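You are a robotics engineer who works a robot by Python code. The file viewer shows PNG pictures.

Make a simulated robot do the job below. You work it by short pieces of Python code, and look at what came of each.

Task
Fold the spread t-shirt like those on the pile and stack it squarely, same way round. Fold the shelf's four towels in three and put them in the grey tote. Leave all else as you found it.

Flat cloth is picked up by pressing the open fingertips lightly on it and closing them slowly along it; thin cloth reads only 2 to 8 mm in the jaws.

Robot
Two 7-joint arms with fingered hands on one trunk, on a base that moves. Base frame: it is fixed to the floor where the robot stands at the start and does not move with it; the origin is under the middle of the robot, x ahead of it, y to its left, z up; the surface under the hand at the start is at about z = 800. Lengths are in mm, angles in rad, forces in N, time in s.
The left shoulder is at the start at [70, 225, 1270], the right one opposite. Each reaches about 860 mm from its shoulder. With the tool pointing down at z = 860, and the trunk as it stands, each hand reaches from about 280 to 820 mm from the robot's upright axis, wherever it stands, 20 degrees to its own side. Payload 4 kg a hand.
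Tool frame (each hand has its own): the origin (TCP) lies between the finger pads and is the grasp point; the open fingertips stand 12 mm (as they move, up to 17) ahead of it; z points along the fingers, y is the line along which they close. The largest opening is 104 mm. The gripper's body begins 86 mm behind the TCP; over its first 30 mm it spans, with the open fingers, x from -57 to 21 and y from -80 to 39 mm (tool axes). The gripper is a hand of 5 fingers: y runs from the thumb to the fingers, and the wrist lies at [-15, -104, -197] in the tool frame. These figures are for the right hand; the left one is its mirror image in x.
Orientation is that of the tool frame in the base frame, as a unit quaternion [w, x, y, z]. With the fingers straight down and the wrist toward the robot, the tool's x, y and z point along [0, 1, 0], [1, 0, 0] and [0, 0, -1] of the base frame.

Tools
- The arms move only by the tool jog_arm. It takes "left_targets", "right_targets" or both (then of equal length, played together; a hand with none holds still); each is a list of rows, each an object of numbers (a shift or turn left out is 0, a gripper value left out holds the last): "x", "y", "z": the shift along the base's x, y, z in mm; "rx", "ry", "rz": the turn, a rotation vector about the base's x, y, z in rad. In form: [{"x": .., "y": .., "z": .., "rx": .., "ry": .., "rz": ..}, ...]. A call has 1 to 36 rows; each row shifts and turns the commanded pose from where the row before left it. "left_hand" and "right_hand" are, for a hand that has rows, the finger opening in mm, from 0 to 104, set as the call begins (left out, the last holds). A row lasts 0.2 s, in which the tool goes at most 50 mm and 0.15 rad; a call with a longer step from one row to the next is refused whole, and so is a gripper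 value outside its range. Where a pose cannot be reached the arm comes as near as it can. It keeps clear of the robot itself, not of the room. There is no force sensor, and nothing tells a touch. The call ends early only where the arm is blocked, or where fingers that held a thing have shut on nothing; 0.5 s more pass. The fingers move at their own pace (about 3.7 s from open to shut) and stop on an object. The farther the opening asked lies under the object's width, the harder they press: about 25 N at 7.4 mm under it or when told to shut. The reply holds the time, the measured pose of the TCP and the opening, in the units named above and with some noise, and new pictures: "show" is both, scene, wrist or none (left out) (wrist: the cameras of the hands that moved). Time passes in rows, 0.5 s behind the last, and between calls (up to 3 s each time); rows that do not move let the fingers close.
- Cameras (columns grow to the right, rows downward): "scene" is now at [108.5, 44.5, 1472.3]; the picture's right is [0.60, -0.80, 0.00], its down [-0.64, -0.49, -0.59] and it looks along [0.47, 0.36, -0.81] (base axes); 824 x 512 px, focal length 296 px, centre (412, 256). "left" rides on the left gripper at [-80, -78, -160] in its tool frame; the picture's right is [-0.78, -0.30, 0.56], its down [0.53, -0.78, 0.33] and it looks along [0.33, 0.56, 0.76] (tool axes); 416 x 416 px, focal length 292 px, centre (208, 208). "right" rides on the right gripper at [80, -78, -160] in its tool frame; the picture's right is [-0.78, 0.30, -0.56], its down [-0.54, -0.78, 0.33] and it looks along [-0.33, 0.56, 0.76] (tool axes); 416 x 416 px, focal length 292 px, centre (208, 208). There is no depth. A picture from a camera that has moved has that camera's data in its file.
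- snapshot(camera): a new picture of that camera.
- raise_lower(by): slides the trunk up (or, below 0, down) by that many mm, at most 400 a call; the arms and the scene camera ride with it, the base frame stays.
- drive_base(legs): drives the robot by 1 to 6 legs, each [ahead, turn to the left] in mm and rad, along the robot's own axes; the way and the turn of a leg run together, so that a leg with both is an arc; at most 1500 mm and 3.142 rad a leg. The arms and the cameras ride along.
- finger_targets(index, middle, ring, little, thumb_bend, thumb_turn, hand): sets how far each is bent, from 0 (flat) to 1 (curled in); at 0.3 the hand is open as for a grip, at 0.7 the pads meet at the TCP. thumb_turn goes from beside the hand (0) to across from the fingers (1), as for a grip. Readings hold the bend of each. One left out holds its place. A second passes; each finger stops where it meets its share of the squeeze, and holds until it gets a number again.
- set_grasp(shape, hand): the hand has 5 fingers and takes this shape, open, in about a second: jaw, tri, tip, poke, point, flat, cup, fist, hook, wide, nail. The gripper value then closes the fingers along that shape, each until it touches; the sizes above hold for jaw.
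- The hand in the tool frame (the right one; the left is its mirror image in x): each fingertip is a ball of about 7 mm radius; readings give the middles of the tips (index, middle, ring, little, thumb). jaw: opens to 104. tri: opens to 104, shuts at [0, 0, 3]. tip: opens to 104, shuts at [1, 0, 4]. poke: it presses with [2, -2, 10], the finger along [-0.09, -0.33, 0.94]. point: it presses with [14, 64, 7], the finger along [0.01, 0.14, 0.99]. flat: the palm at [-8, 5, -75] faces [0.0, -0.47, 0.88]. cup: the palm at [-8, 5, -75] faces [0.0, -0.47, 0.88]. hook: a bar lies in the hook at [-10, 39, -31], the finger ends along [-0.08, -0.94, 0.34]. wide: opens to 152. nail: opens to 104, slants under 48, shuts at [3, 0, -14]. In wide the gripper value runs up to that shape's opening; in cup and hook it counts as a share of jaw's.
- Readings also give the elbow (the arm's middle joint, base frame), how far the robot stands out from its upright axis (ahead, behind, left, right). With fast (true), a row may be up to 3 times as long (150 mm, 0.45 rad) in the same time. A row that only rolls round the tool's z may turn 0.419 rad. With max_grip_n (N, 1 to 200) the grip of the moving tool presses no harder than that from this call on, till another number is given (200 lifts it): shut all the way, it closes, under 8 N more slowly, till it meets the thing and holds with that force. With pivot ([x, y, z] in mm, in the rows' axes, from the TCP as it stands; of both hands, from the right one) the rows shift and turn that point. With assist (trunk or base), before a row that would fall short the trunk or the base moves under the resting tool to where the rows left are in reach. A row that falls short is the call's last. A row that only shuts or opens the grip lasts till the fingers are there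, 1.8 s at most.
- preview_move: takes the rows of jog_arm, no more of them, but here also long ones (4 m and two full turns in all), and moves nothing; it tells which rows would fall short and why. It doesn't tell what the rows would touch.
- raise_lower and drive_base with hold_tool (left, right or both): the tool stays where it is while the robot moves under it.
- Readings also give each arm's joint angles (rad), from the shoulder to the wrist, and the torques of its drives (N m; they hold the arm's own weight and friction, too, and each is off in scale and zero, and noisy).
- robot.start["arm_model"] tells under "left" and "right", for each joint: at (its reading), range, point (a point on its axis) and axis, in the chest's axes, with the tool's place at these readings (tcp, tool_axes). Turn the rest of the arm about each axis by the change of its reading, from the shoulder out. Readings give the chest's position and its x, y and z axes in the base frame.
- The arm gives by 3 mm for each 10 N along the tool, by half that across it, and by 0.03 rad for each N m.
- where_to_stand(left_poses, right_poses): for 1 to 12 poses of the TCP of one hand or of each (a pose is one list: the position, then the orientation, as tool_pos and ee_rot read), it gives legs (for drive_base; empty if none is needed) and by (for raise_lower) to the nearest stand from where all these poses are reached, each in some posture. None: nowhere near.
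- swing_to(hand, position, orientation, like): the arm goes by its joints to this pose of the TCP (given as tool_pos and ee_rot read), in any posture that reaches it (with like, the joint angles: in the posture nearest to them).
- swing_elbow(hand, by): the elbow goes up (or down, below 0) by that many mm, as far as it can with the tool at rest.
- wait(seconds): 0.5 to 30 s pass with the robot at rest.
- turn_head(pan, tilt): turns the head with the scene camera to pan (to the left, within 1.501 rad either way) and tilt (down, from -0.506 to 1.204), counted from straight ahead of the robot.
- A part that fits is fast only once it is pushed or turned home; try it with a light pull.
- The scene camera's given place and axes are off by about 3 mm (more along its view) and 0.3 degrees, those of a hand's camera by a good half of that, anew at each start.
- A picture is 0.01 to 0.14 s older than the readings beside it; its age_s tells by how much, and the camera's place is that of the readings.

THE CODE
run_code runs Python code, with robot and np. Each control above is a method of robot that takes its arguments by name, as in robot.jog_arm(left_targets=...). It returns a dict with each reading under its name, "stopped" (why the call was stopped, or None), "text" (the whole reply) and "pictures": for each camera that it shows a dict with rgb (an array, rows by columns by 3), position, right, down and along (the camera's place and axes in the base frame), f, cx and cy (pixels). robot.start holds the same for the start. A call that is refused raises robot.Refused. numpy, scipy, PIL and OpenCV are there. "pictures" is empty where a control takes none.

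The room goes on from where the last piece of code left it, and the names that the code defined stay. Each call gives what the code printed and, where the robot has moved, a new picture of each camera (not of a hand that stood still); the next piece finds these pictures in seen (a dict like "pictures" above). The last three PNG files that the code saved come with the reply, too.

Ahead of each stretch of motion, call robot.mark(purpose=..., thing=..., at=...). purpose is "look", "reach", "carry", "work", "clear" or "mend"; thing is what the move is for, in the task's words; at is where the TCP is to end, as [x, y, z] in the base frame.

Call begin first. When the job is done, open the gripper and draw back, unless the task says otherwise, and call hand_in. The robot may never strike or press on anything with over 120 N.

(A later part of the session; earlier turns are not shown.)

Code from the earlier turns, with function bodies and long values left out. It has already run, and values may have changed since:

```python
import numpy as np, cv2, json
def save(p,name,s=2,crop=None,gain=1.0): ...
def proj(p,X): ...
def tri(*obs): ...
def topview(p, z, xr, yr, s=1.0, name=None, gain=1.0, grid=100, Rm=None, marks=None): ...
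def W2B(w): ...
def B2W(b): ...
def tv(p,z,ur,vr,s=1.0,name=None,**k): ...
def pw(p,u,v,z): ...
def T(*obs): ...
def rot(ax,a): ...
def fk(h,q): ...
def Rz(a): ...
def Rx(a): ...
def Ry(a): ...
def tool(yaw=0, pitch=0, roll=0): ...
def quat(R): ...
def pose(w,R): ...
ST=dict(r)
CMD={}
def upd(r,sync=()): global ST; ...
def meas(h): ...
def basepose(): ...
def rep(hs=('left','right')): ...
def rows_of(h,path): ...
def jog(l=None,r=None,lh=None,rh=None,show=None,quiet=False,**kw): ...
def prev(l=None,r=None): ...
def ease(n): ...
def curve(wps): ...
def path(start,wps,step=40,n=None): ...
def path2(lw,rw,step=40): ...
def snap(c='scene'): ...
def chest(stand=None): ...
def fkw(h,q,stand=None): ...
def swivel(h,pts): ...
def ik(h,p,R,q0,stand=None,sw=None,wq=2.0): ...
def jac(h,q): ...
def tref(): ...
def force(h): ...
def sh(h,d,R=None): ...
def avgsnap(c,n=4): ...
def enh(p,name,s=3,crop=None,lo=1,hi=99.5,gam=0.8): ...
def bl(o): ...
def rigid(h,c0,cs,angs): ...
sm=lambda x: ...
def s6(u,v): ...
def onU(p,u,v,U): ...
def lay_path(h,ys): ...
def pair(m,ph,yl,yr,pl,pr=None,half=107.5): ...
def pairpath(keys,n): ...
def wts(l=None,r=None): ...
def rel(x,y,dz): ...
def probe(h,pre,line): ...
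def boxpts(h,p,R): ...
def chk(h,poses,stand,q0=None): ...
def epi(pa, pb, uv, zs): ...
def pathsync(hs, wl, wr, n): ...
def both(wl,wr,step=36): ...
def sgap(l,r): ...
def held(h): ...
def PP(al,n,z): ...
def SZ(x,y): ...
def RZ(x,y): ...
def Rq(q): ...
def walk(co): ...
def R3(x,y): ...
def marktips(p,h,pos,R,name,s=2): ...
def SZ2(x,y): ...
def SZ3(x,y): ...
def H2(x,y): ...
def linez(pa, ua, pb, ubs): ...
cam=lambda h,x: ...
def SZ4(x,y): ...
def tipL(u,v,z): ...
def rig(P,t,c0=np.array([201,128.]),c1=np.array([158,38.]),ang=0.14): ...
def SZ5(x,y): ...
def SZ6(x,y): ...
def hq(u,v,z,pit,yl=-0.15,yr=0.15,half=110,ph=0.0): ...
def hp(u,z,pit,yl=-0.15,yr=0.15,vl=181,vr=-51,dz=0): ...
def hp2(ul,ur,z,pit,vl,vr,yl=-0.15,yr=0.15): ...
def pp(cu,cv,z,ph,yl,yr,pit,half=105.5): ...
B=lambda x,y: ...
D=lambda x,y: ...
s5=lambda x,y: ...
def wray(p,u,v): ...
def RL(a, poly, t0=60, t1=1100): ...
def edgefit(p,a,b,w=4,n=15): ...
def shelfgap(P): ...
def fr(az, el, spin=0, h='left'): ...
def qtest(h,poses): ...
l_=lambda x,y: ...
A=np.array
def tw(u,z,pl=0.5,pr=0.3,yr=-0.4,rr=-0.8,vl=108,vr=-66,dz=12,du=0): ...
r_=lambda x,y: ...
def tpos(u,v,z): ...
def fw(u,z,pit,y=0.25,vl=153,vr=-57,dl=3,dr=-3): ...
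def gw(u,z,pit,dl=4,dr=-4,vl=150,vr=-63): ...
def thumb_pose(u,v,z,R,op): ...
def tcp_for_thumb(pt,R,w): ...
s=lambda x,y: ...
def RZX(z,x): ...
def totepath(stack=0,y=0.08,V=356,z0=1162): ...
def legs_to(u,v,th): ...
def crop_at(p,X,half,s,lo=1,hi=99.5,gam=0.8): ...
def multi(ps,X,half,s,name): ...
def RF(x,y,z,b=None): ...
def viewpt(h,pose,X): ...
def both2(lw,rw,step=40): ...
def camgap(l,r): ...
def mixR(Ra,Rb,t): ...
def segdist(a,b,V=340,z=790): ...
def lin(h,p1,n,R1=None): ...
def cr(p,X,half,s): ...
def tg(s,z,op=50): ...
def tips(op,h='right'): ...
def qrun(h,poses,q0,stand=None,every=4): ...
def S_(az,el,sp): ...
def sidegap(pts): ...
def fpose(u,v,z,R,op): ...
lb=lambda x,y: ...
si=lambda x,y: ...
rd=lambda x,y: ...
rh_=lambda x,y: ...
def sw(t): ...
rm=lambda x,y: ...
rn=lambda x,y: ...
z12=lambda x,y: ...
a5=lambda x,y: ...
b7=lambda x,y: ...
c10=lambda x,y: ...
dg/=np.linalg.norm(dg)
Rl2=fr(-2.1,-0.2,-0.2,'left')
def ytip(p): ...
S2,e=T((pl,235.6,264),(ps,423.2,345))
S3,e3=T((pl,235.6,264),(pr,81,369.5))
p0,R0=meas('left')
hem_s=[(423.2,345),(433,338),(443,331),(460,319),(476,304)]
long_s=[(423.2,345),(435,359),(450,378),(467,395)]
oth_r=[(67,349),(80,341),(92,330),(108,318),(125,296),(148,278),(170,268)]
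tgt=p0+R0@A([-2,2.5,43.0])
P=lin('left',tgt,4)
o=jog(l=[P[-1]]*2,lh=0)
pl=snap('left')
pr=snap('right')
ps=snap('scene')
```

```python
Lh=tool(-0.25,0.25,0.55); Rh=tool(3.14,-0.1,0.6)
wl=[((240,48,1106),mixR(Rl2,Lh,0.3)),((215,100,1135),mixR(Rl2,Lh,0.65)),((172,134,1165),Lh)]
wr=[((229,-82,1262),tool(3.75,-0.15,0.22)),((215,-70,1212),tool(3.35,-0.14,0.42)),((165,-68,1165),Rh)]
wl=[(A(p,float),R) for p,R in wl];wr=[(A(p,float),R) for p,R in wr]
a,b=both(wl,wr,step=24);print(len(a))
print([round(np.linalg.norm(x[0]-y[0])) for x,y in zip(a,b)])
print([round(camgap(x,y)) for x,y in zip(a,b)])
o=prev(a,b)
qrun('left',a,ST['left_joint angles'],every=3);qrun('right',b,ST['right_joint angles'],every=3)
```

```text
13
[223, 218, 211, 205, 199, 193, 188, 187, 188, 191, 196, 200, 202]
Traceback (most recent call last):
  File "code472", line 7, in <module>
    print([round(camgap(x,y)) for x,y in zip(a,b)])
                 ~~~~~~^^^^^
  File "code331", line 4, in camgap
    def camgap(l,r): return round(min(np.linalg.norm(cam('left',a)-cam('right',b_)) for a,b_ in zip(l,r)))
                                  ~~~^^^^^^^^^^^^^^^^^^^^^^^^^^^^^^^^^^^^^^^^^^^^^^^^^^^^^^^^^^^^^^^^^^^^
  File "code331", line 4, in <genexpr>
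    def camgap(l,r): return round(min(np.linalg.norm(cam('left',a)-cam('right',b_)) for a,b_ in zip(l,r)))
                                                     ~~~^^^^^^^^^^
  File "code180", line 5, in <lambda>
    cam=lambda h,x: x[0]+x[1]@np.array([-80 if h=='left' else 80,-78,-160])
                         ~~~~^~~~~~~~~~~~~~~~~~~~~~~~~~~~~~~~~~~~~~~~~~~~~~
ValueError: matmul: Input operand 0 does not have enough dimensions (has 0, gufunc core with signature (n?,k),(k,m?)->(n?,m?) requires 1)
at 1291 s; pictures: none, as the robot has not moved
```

```python
print(camgap(a,b))
o=prev(a,b)
qrun('left',a,ST['left_joint angles'],every=3);qrun('right',b,ST['right_joint angles'],every=3)
```

```text
410
every row is in reach
left fingertips at the last pose, as now bent (base frame): [[114.0, 184.0, 1165.0], [111.0, 198.0, 1157.0], [104.0, 213.0, 1149.0], [100.0, 233.0, 1152.0], [100.0, 186.0, 1159.0]]
right fingertips at the last pose, as now bent (base frame): [[176.0, -2.0, 1157.0], [173.0, 11.0, 1168.0], [170.0, 23.0, 1181.0], [165.0, 26.0, 1200.0], [181.0, 3.0, 1164.0]]
[ 249.   -2. 1092.] 0.0 [ 0.28  0.18 -0.4   1.22  1.92 -1.18  0.09] elb [ -39.  300. 1130.]
[ 241.   44. 1105.] 0.0 [ 0.19  0.37 -0.38  1.58  1.71 -1.02  0.22] elb [ -72.  361. 1137.]
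[ 224.   86. 1126.] 0.0 [ 0.09  0.55 -0.34  1.94  1.38 -0.91  0.42] elb [-106.  415. 1156.]
[ 198.  118. 1149.] 0.0 [-0.05  0.63 -0.25  2.27  0.93 -0.95  0.63] elb [-145.  438. 1168.]
[ 172.  134. 1165.] 0.0 [-0.16  0.62 -0.22  2.49  0.6  -1.05  0.7 ] elb [-175.  435. 1168.]
[ 227.  -98. 1292.] 0.0 [ 1.87  0.47 -1.76  1.72  2.08 -1.93 -2.83] elb [ 156. -330. 1524.]
[ 229.  -83. 1265.] 0.0 [ 1.8   0.5  -1.77  1.65  2.18 -1.81 -2.66] elb [ 160. -336. 1502.]
[ 221.  -72. 1227.] 0.0 [ 1.7   0.6  -1.77  1.68  2.24 -1.59 -2.52] elb [ 149. -367. 1470.]
[ 198.  -69. 1190.] 0.0 [ 1.59  0.74 -1.77  1.8   2.26 -1.37 -2.46] elb [ 124. -406. 1438.]
[ 165.  -68. 1165.] 0.0 [ 1.5   0.86 -1.79  1.93  2.25 -1.2  -2.45] elb [  99. -434. 1418.]
at 1291 s; pictures: scene
```

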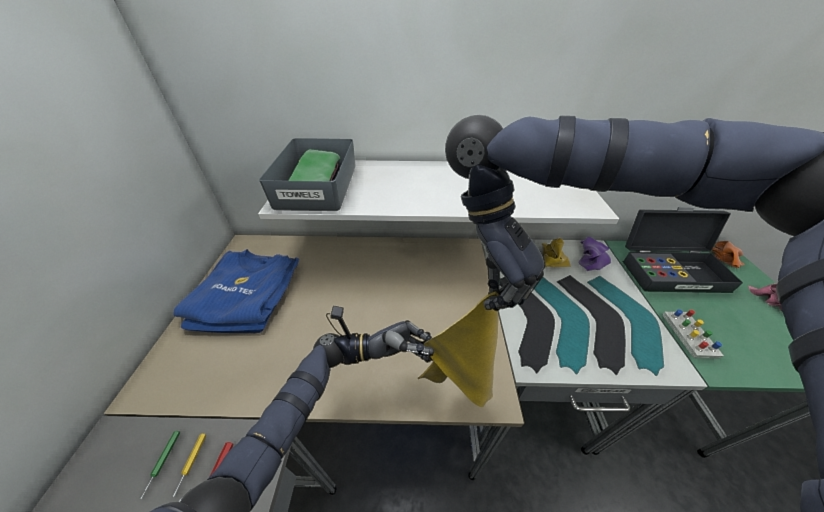

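```python
robot.mark(purpose='work',thing='yellow towel, spread between the hands',at=list(W2B(wl[-1][0])))
o=jog(l=a,r=b)
print({k:np.round(v,1)[[0,1,4]].tolist() for k,v in o.items() if 'tip' in k})
pl=snap('left'); pr=snap('right'); ps=snap('scene')
enh(pl,'l.png',2); save(pr,'r.png',2,gain=1.3); save(ps,'s.png',3,crop=(270,240,560,512))
```

```text
t 1294.2 stop None base [-2.1163e+02  1.8250e+01  2.0000e-02] chest z 1438.2
  left [ 173.   134.6 1164.9] err [ 1.   0.6 -0.1] [-0.004 -0.    -0.002] w 0.0 elb [-166.  459. 1185.] q [-0.13  0.71 -0.28  2.49  0.58 -0.99  0.8 ] tq [ 4.4  5.2  2.9  5.5 -0.1  1.  -0. ]
  right [ 165.6  -67.8 1165.5] err [0.6 0.2 0.5] [-0.001 -0.001  0.001] w 0.0 elb [  98. -434. 1415.] q [ 1.49  0.86 -1.76  1.93  2.24 -1.21 -2.44] tq [10.8  0.1  7.2  0.3  0.6  0.  -0. ]
{'left_fingertips': [[-7.4, 5.5, 6.1], [8.4, 3.0, 3.8], [0.0, -8.6, 3.1]], 'right_fingertips': [[6.8, 5.4, 4.9], [-10.1, 2.0, 3.6], [1.0, -3.1, 1.5]]}
at 1295 s; pictures: scene, right, left, l.png, r.png, s.png
```

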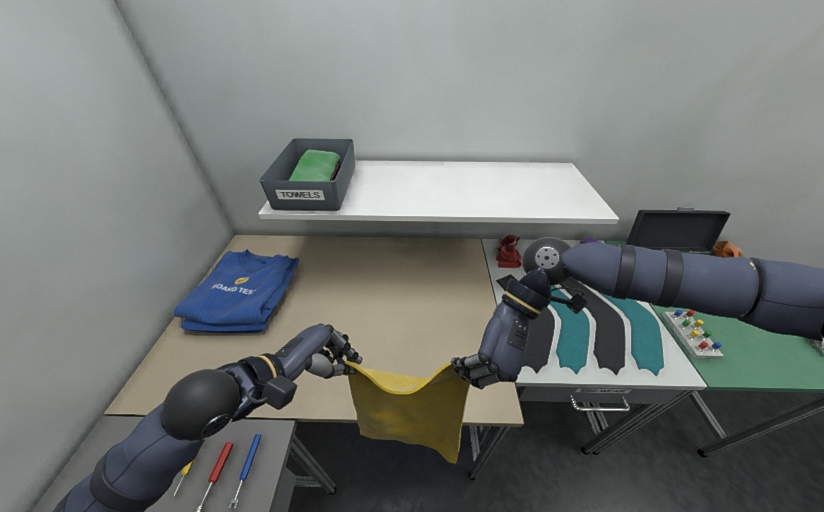

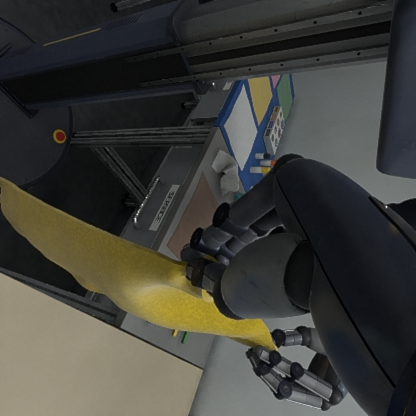

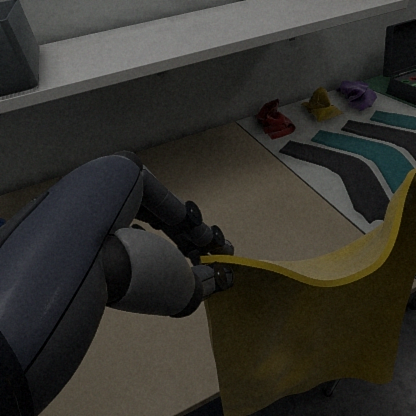

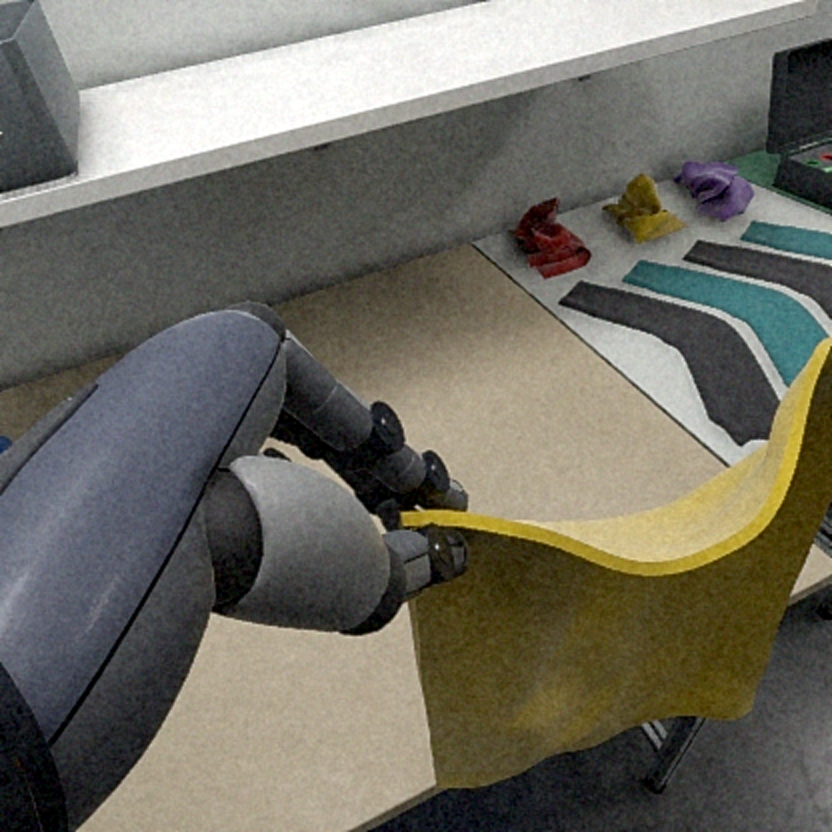

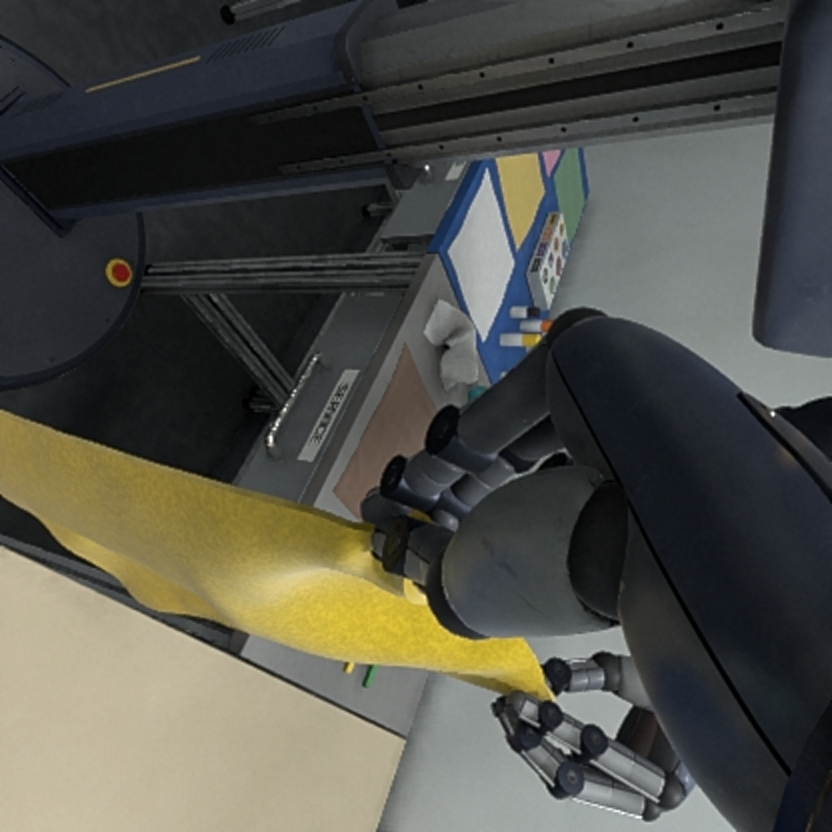

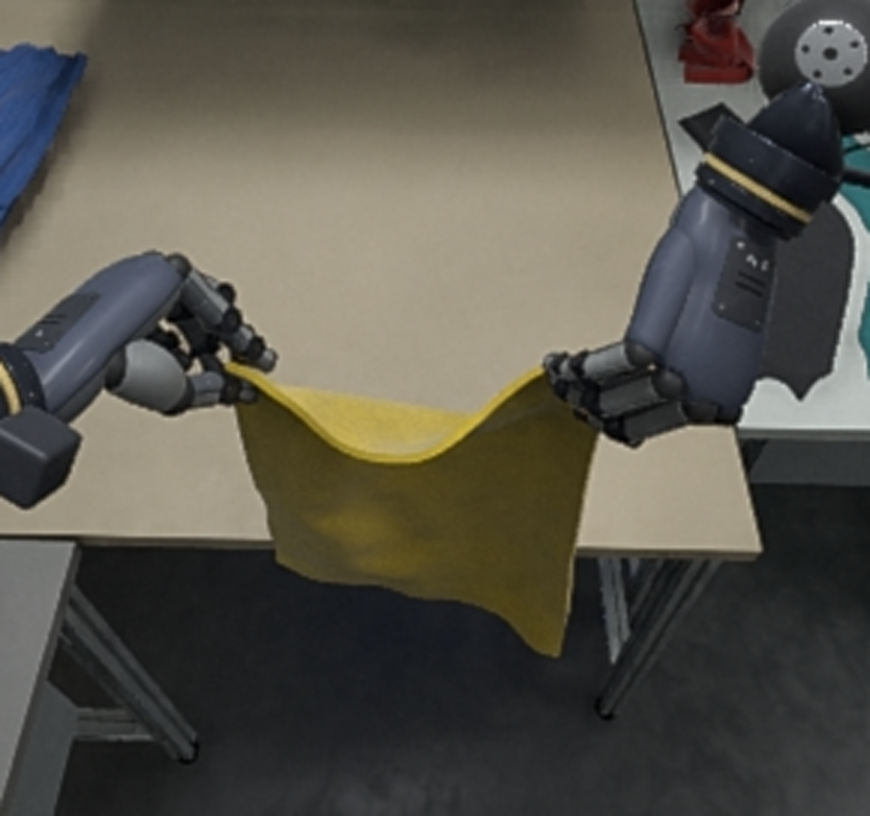

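```python
print('BL',T((pl,220,393),(ps,362.5,427)));print('BR',T((pl,376,357),(ps,455.7,458.5)))
hem_s=[(346,361.5),(356,367),(370,377),(383,388),(398,393),(413,391),(427,381),(440,370),(451,364)]
pts=[RL((pl,u,v),[(ps,*q) for q in hem_s])[0] for u,v in[(203,259),(230,259),(260,264),(290,275),(320,284),(350,277),(380,259),(395,225),(410,182)]]
print(np.round(pts));print(np.linalg.norm(np.diff(pts,axis=0),axis=1).sum())
```

```text
BL (array([185.7, 155.3, 813. ]), [8.4, 8.4])
BR (array([122.8, -78.7, 825.7]), [12.2, 12.2])
[[ 168.  142. 1179.]
 [ 160.  128. 1179.]
 [ 152.  112. 1173.]
 [ 145.   94. 1158.]
 [ 136.   76. 1147.]
 [ 144.   37. 1117.]
 [ 115.   64. 1193.]
 [ 149.    2. 1153.]
 [ 172.  -34. 1162.]]
342.837933787913
at 1295 s; pictures: none, as the robot has not moved
```

```python
wl=[(A([152,139,1145.]),Lh),(A([150,140,1088.]),Lh)]
wr=[(A([152,-73,1145.]),Rh),(A([152,-74,1088.]),Rh)]
a,b=both(wl,wr,step=18);print(len(a))
o=prev(a,b)
if 'every row' in o['text']:
    robot.mark(purpose='carry',thing='yellow towel, to the table edge',at=list(W2B([150,140,898])))
    o=jog(l=a,r=b)
    print({k:np.round(v,1)[[0,1,4]].tolist() for k,v in o.items() if 'tip' in k})
pl=snap('left'); pr=snap('right'); ps=snap('scene')
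enh(pl,'l.png',2); save(pr,'r.png',2,gain=1.3); save(ps,'s.png',3,crop=(270,240,560,512))
```

```text
7
every row is in reach
left fingertips at the last pose, as now bent (base frame): [[93.0, 181.0, 1088.0], [88.0, 194.0, 1080.0], [81.0, 210.0, 1072.0], [77.0, 230.0, 1075.0], [77.0, 183.0, 1082.0]]
right fingertips at the last pose, as now bent (base frame): [[166.0, -13.0, 1080.0], [163.0, 1.0, 1091.0], [160.0, 12.0, 1104.0], [155.0, 16.0, 1123.0], [172.0, -7.0, 1087.0]]
t 1300.1 stop None base [-2.1163e+02  1.8250e+01  2.0000e-02] chest z 1438.2
  left [ 150.3  139.7 1087.4] err [ 0.3 -0.3 -0.6] [-0.004 -0.    -0.002] w 0.0 elb [-220.  455. 1193.] q [-0.35  0.71 -0.31  2.36  0.49 -0.7   0.69] tq [ 2.5  4.6  2.7  6.9 -0.2  1.  -0. ]
  right [ 152.6  -73.  1088.3] err [0.6 1.  0.3] [-0.001 -0.001  0.001] w 0.0 elb [  98. -430. 1384.] q [ 1.36  0.84 -1.86  1.88  2.15 -1.09 -2.55] tq [10.1  0.5  7.2  1.2  0.5 -0.1 -0. ]
{'left_fingertips': [[-7.4, 5.5, 6.1], [8.4, 3.0, 3.8], [0.0, -8.6, 3.1]], 'right_fingertips': [[6.8, 5.4, 4.9], [-10.1, 2.0, 3.6], [1.0, -3.1, 1.5]]}
at 1301 s; pictures: scene, right, left, l.png, r.png, s.png
```

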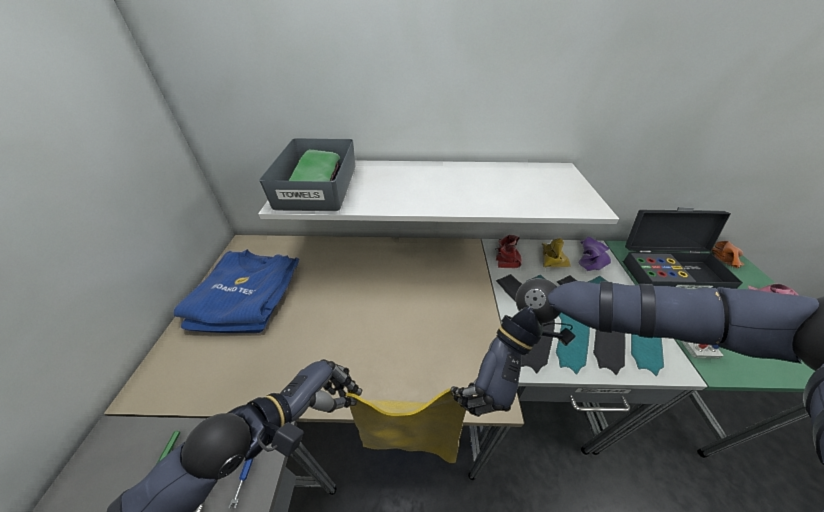

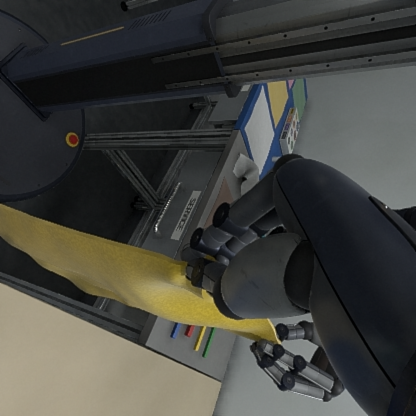

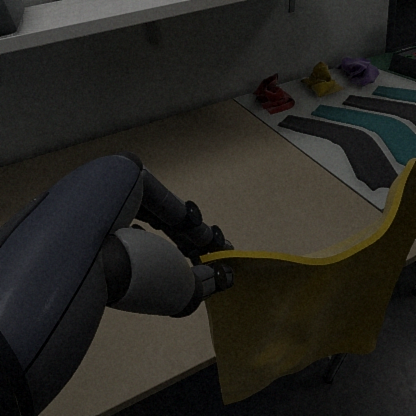

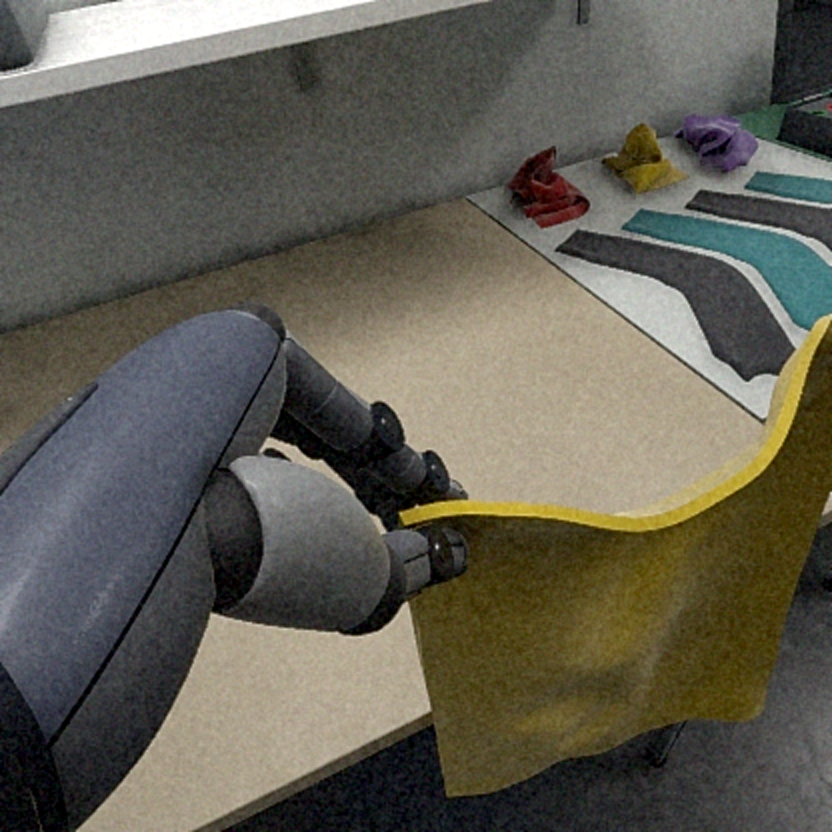

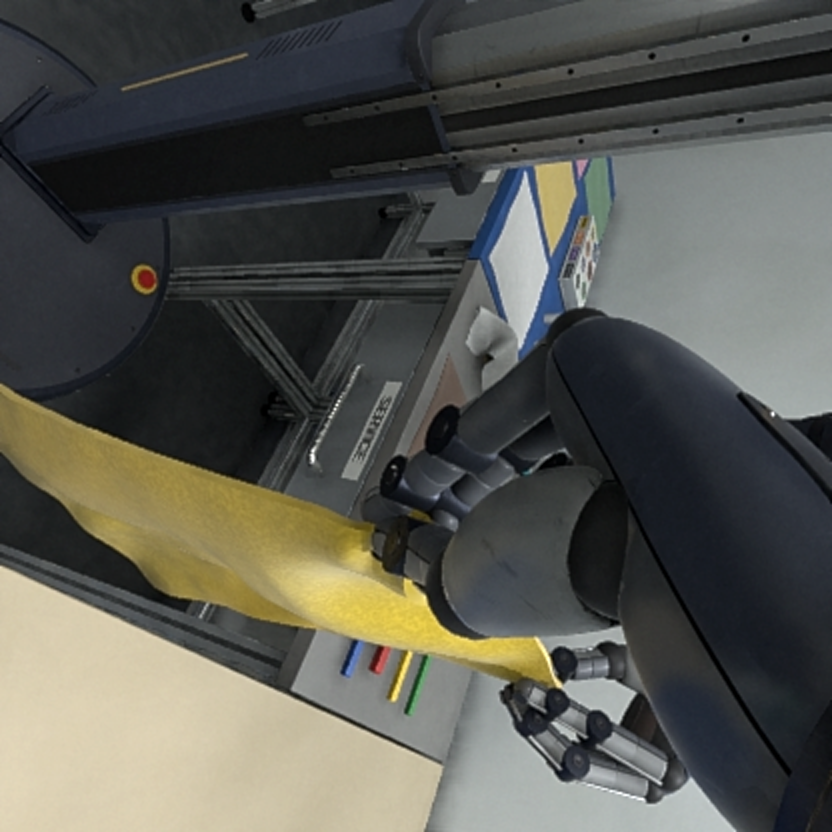

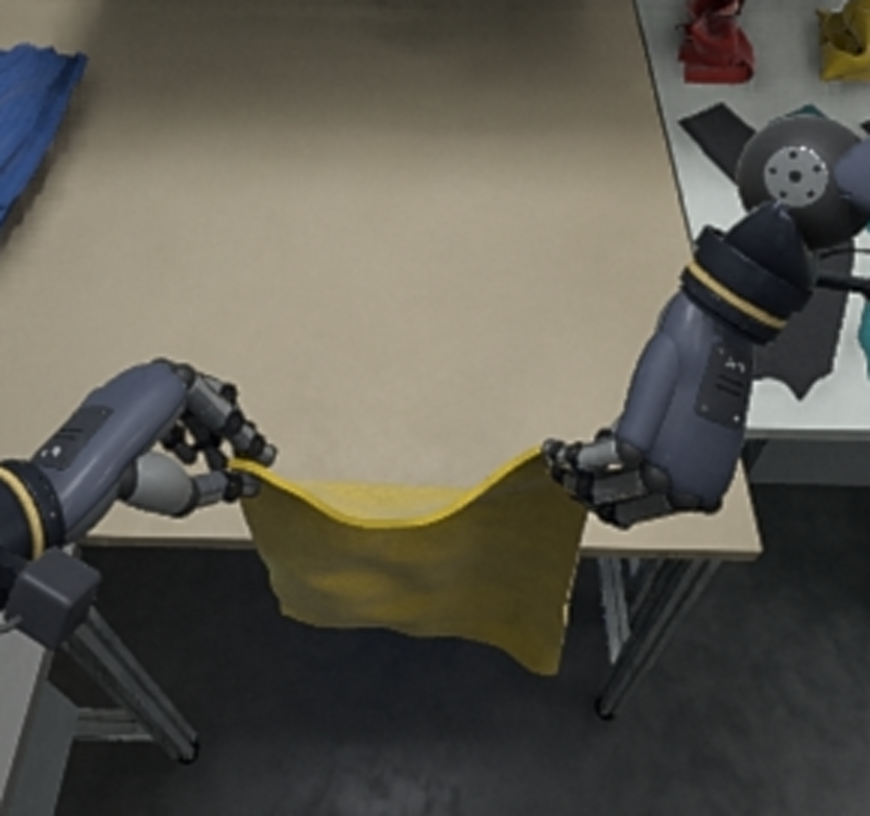

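```python
o=robot.raise_lower(by=-190);upd(o,('left','right'));rep()
CMD['left']=(CMD['left'][0],Lh);CMD['right']=(CMD['right'][0],Rh)
Lh2=tool(-.25,.1,.5)
wl=[(A([300,141,900.]),Lh),(A([435,141,894.]),mixR(Lh,Lh2,.7))]
wr=[(A([302,-76,900.]),tool(3.14,-.3,.6)),(A([437,-78,894.]),tool(3.14,-.55,.6))]
a,b=both(wl,wr,step=24);print(len(a),camgap(a,b))
o=prev(a,b)
qrun('left',a,ST['left_joint angles'],every=5);qrun('right',b,ST['right_joint angles'],every=5)
```

```text
t 1304.2 stop None base [-2.1163e+02  1.8250e+01  2.0000e-02] chest z 1247.5
  left [150.5 139.6 898.6] err [0. 0. 0.] [0. 0. 0.] w 0.0 elb [-220.  456. 1002.] q [-0.35  0.71 -0.31  2.36  0.49 -0.71  0.69] tq [ 1.8  4.5  2.7  6.3 -0.   1.1 -0.1]
  right [152.5 -73.4 899.4] err [0. 0. 0.] [0. 0. 0.] w 0.0 elb [  98. -430. 1195.] q [ 1.37  0.84 -1.86  1.88  2.15 -1.09 -2.55] tq [ 9.9  0.3  6.4  1.3  0.4  0.1 -0.1]
13 426
every row is in reach
left fingertips at the last pose, as now bent (base frame): [[354.0, 292.0, 893.0], [349.0, 306.0, 885.0], [343.0, 323.0, 878.0], [340.0, 342.0, 882.0], [338.0, 295.0, 888.0]]
right fingertips at the last pose, as now bent (base frame): [[432.0, 95.0, 884.0], [429.0, 108.0, 895.0], [424.0, 118.0, 909.0], [414.0, 121.0, 925.0], [436.0, 98.0, 893.0]]
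[159. 140. 899.] 0.0 [-0.31  0.71 -0.32  2.35  0.5  -0.72  0.69] elb [-212.  455.  999.]
[280. 141. 900.] 0.0 [ 0.12  0.63 -0.43  2.02  0.7  -0.79  0.59] elb [-101.  435.  979.]
[407. 141. 896.] 0.0 [ 0.54  0.47 -0.55  1.51  0.93 -0.86  0.34] elb [  17.  392. 1000.]
[435. 141. 894.] 0.0 [ 0.62  0.43 -0.57  1.37  0.97 -0.87  0.26] elb [  42.  378. 1010.]
[161. -74. 899.] 0.0 [ 1.37  0.83 -1.85  1.86  2.16 -1.1  -2.56] elb [  99. -429. 1195.]
[282. -76. 900.] 0.0 [ 1.39  0.71 -1.79  1.52  2.19 -1.14 -2.68] elb [ 126. -396. 1195.]
[409. -78. 896.] 0.0 [ 1.37  0.53 -1.73  1.1   2.18 -1.11 -2.82] elb [ 155. -346. 1185.]
[437. -78. 894.] 0.0 [ 1.36  0.48 -1.72  0.99  2.18 -1.1  -2.86] elb [ 161. -330. 1181.]
at 1305 s; pictures: scene, right, left
```

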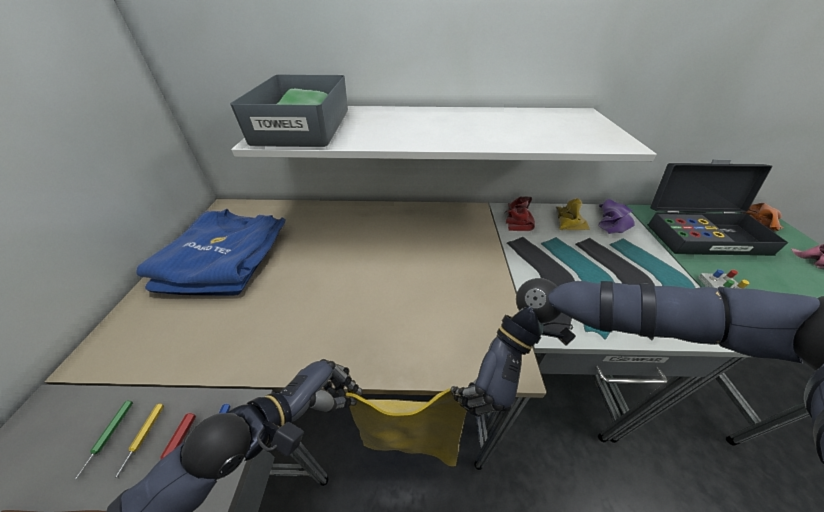

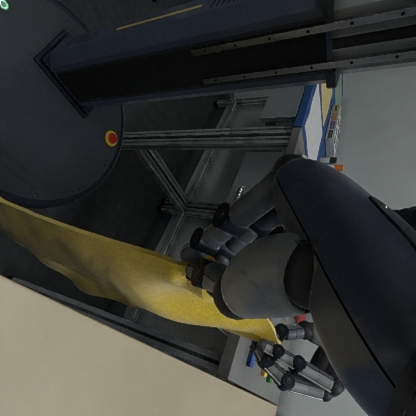

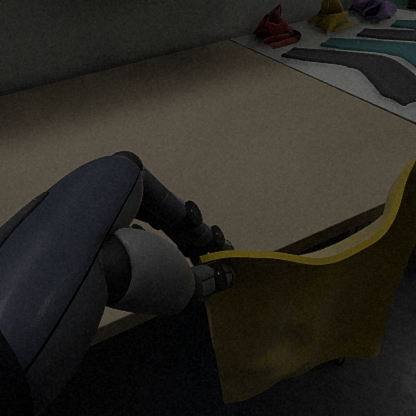

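```python
robot.mark(purpose='carry',thing='yellow towel, laid on the table',at=list(W2B([470,141,890])))
o=jog(l=a,r=b)
print({k:np.round(v,1)[[0,1,4]].tolist() for k,v in o.items() if 'tip' in k})
pl=snap('left'); pr=snap('right'); ps=snap('scene')
enh(pl,'l.png',2); save(pr,'r.png',2,gain=1.3); save(ps,'s.png',4,crop=(280,220,560,450))
```

```text
t 1307.6 stop None base [-2.1163e+02  1.8250e+01  2.0000e-02] chest z 1247.8
  left [435.3 141.3 893.6] err [ 0.3  0.3 -0.4] [-0.001 -0.003 -0.002] w 0.0 elb [  43.  382. 1013.] q [ 0.63  0.44 -0.59  1.37  0.99 -0.85  0.27] tq [13.9  2.8  4.7  6.1  0.2  1.   0. ]
  right [437.  -78.1 893.6] err [-0.  -0.1 -0.4] [ 0.     0.002 -0.005] w 0.0 elb [ 160. -330. 1180.] q [ 1.35  0.48 -1.71  0.99  2.17 -1.1  -2.86] tq [14.1  0.7  6.8  0.7  0.3  0.3 -0. ]
{'left_fingertips': [[-6.8, 5.3, 5.8], [8.4, 3.0, 3.8], [0.0, -8.6, 3.1]], 'right_fingertips': [[6.8, 5.4, 4.9], [-10.1, 2.0, 3.6], [1.0, -3.1, 1.5]]}
at 1308 s; pictures: scene, right, left, l.png, r.png, s.png
```

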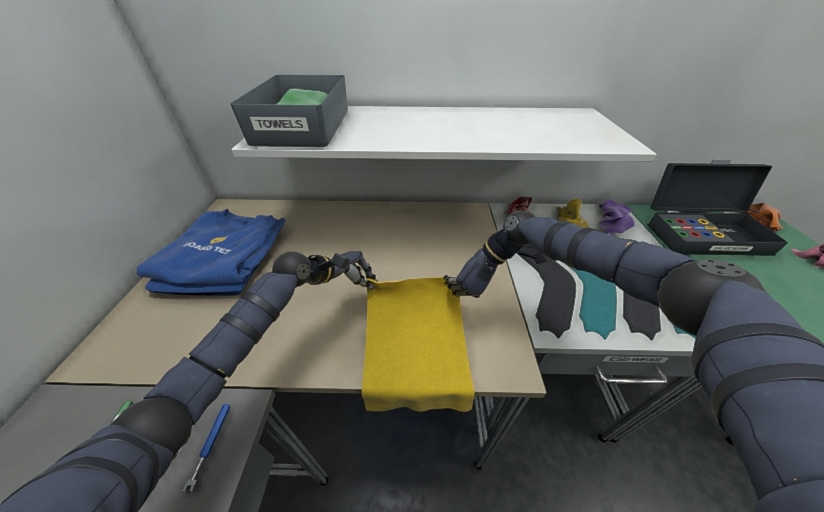

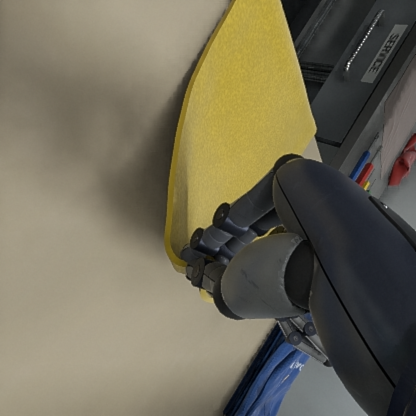

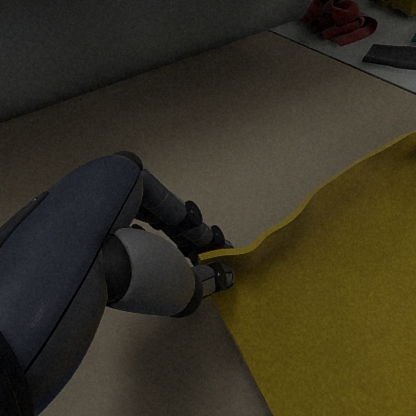

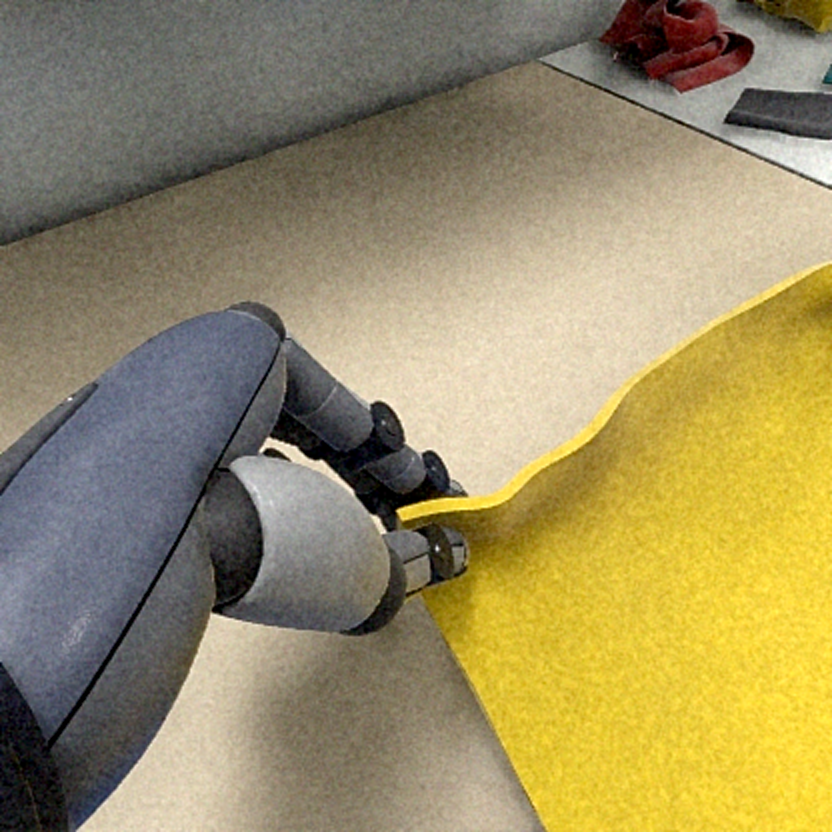

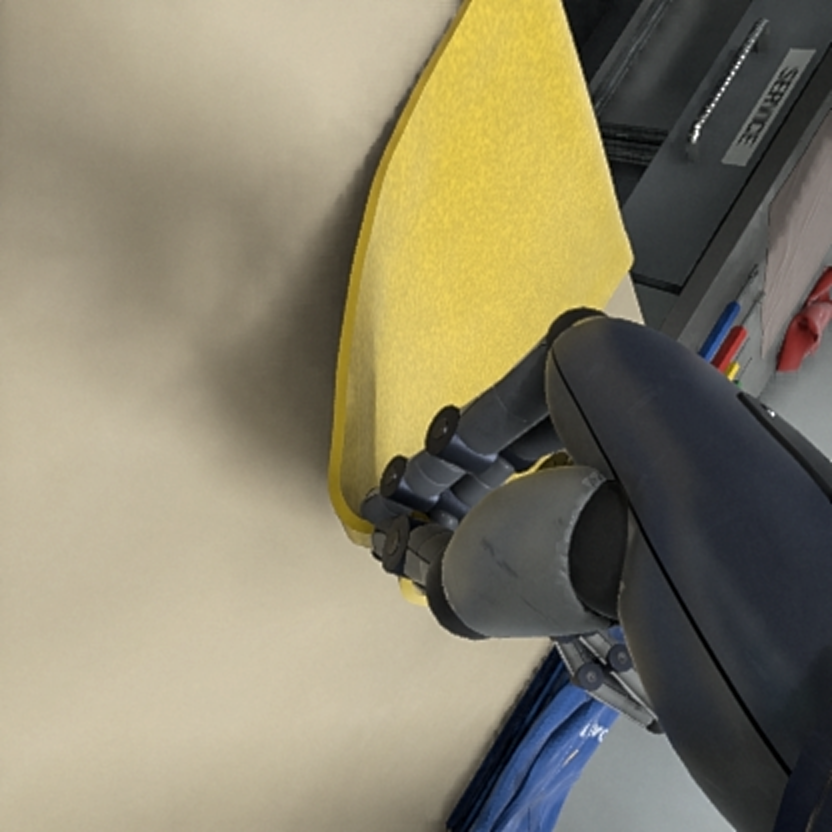

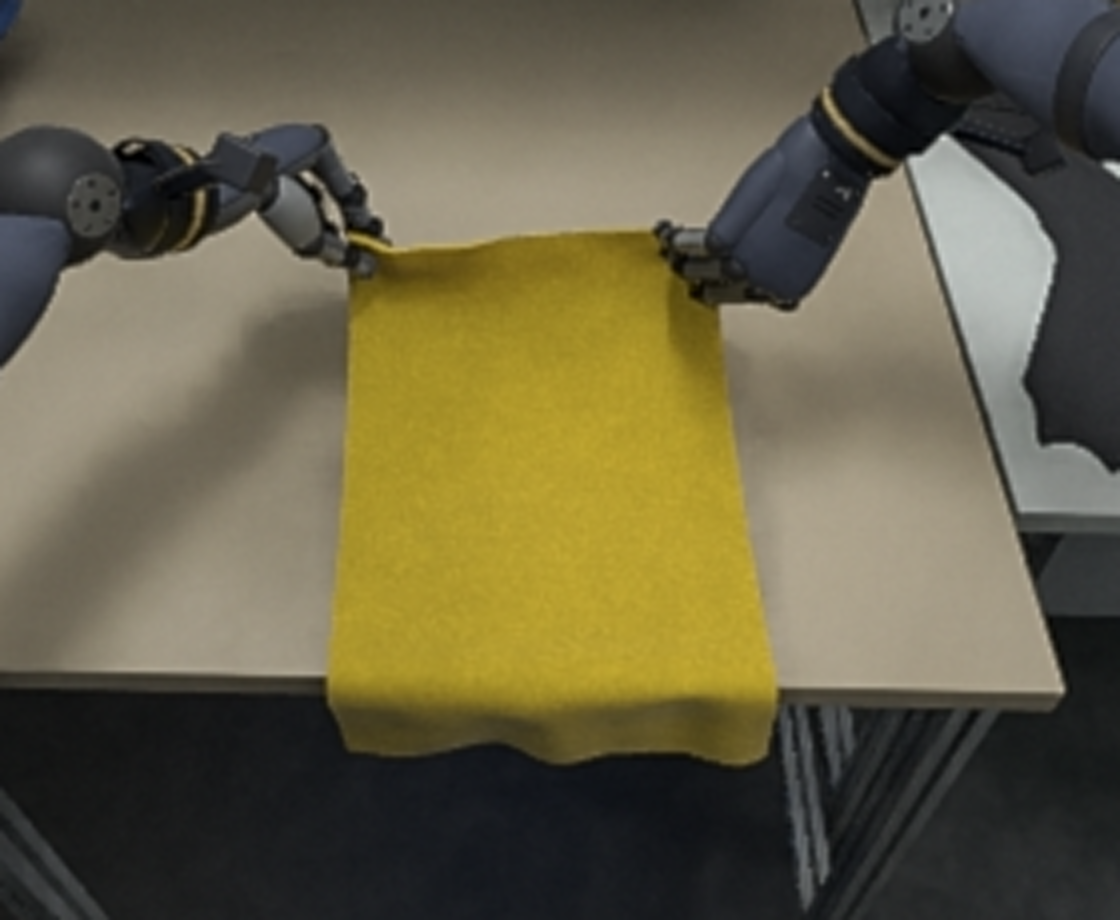

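```python
Lp=pw(ps,362.3,389,803);Rp=pw(ps,473.8,391,803);print(Lp,Rp,Lp[1]-Rp[1])
for (u,v),V in(((366.8,407.5),Lp[1]),((472,408.8),Rp[1])):
    for U in(160,170,180,190):
        X=onU(ps,u,v,U);print(U,np.round(X),round(np.hypot(198-X[0],802-X[2])))
tv(ps,803,(120,520),(-150,230),2.5,'tv.png')
```

```text
[198.4 139.6 803. ] [ 199.1 -106.8  803. ] 246.39999999999998
160 [160. 124. 803.] 38
170 [170. 129. 775.] 39
180 [180. 133. 747.] 58
190 [190. 137. 719.] 83
160 [160. -97. 808.] 39
170 [ 170. -102.  781.] 35
180 [ 180. -107.  753.] 52
190 [ 190. -112.  726.] 77
at 1308 s; pictures: tv.png
```

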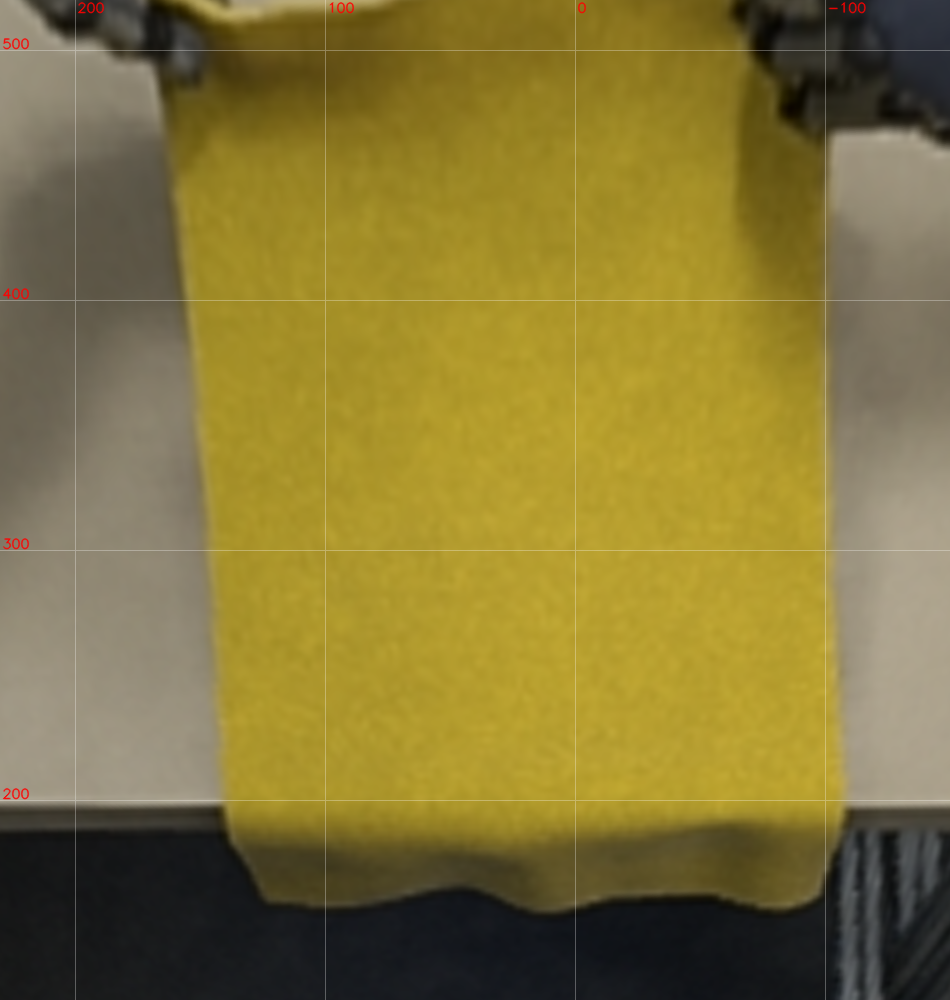

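```python
a=lin('left',[471,135,891],4,Lh2);b=lin('right',[470,-84,891],4,tool(3.14,-.62,.6))
o=prev(a,b)
if 'every row' in o['text']:
    o=jog(l=a,r=b)
print({k:np.round(v,1)[[0,1,4]].tolist() for k,v in o.items() if 'tip' in k})
pl=snap('left'); pr=snap('right'); ps=snap('scene')
save(pr,'r.png',2,gain=1.3); save(ps,'s.png',4,crop=(280,220,560,450));tv(ps,803,(120,520),(-150,230),2.5,'tv.png')
```

```text
every row is in reach
left fingertips at the last pose, as now bent (base frame): [[388.0, 300.0, 889.0], [384.0, 314.0, 882.0], [378.0, 331.0, 875.0], [376.0, 351.0, 880.0], [373.0, 304.0, 885.0]]
right fingertips at the last pose, as now bent (base frame): [[465.0, 103.0, 881.0], [462.0, 115.0, 892.0], [457.0, 125.0, 905.0], [446.0, 128.0, 922.0], [469.0, 105.0, 890.0]]
t 1312.5 stop None base [-2.1163e+02  1.8250e+01  2.0000e-02] chest z 1247.8
  left [471.  135.1 889.5] err [-0.   0.1 -1.5] [ 0.001  0.001 -0.002] w 0.0 elb [  79.  355. 1032.] q [ 0.76  0.35 -0.62  1.14  1.04 -0.88  0.15] tq [16.4  1.5  4.5  5.8  0.2  0.9 -0.1]
  right [470.1 -84.3 889.7] err [ 0.1 -0.3 -1.3] [ 0.003  0.    -0.001] w 0.0 elb [ 166. -312. 1171.] q [ 1.33  0.42 -1.67  0.85  2.15 -1.09 -2.92] tq [14.8  0.6  6.5  0.4  0.3  0.1 -0.1]
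{'left_fingertips': [[-6.8, 5.3, 5.8], [8.4, 3.0, 3.8], [0.0, -8.6, 3.1]], 'right_fingertips': [[6.8, 5.4, 4.9], [-10.1, 2.0, 3.6], [1.0, -3.1, 1.5]]}
at 1313 s; pictures: scene, right, left, r.png, s.png, tv.png
```

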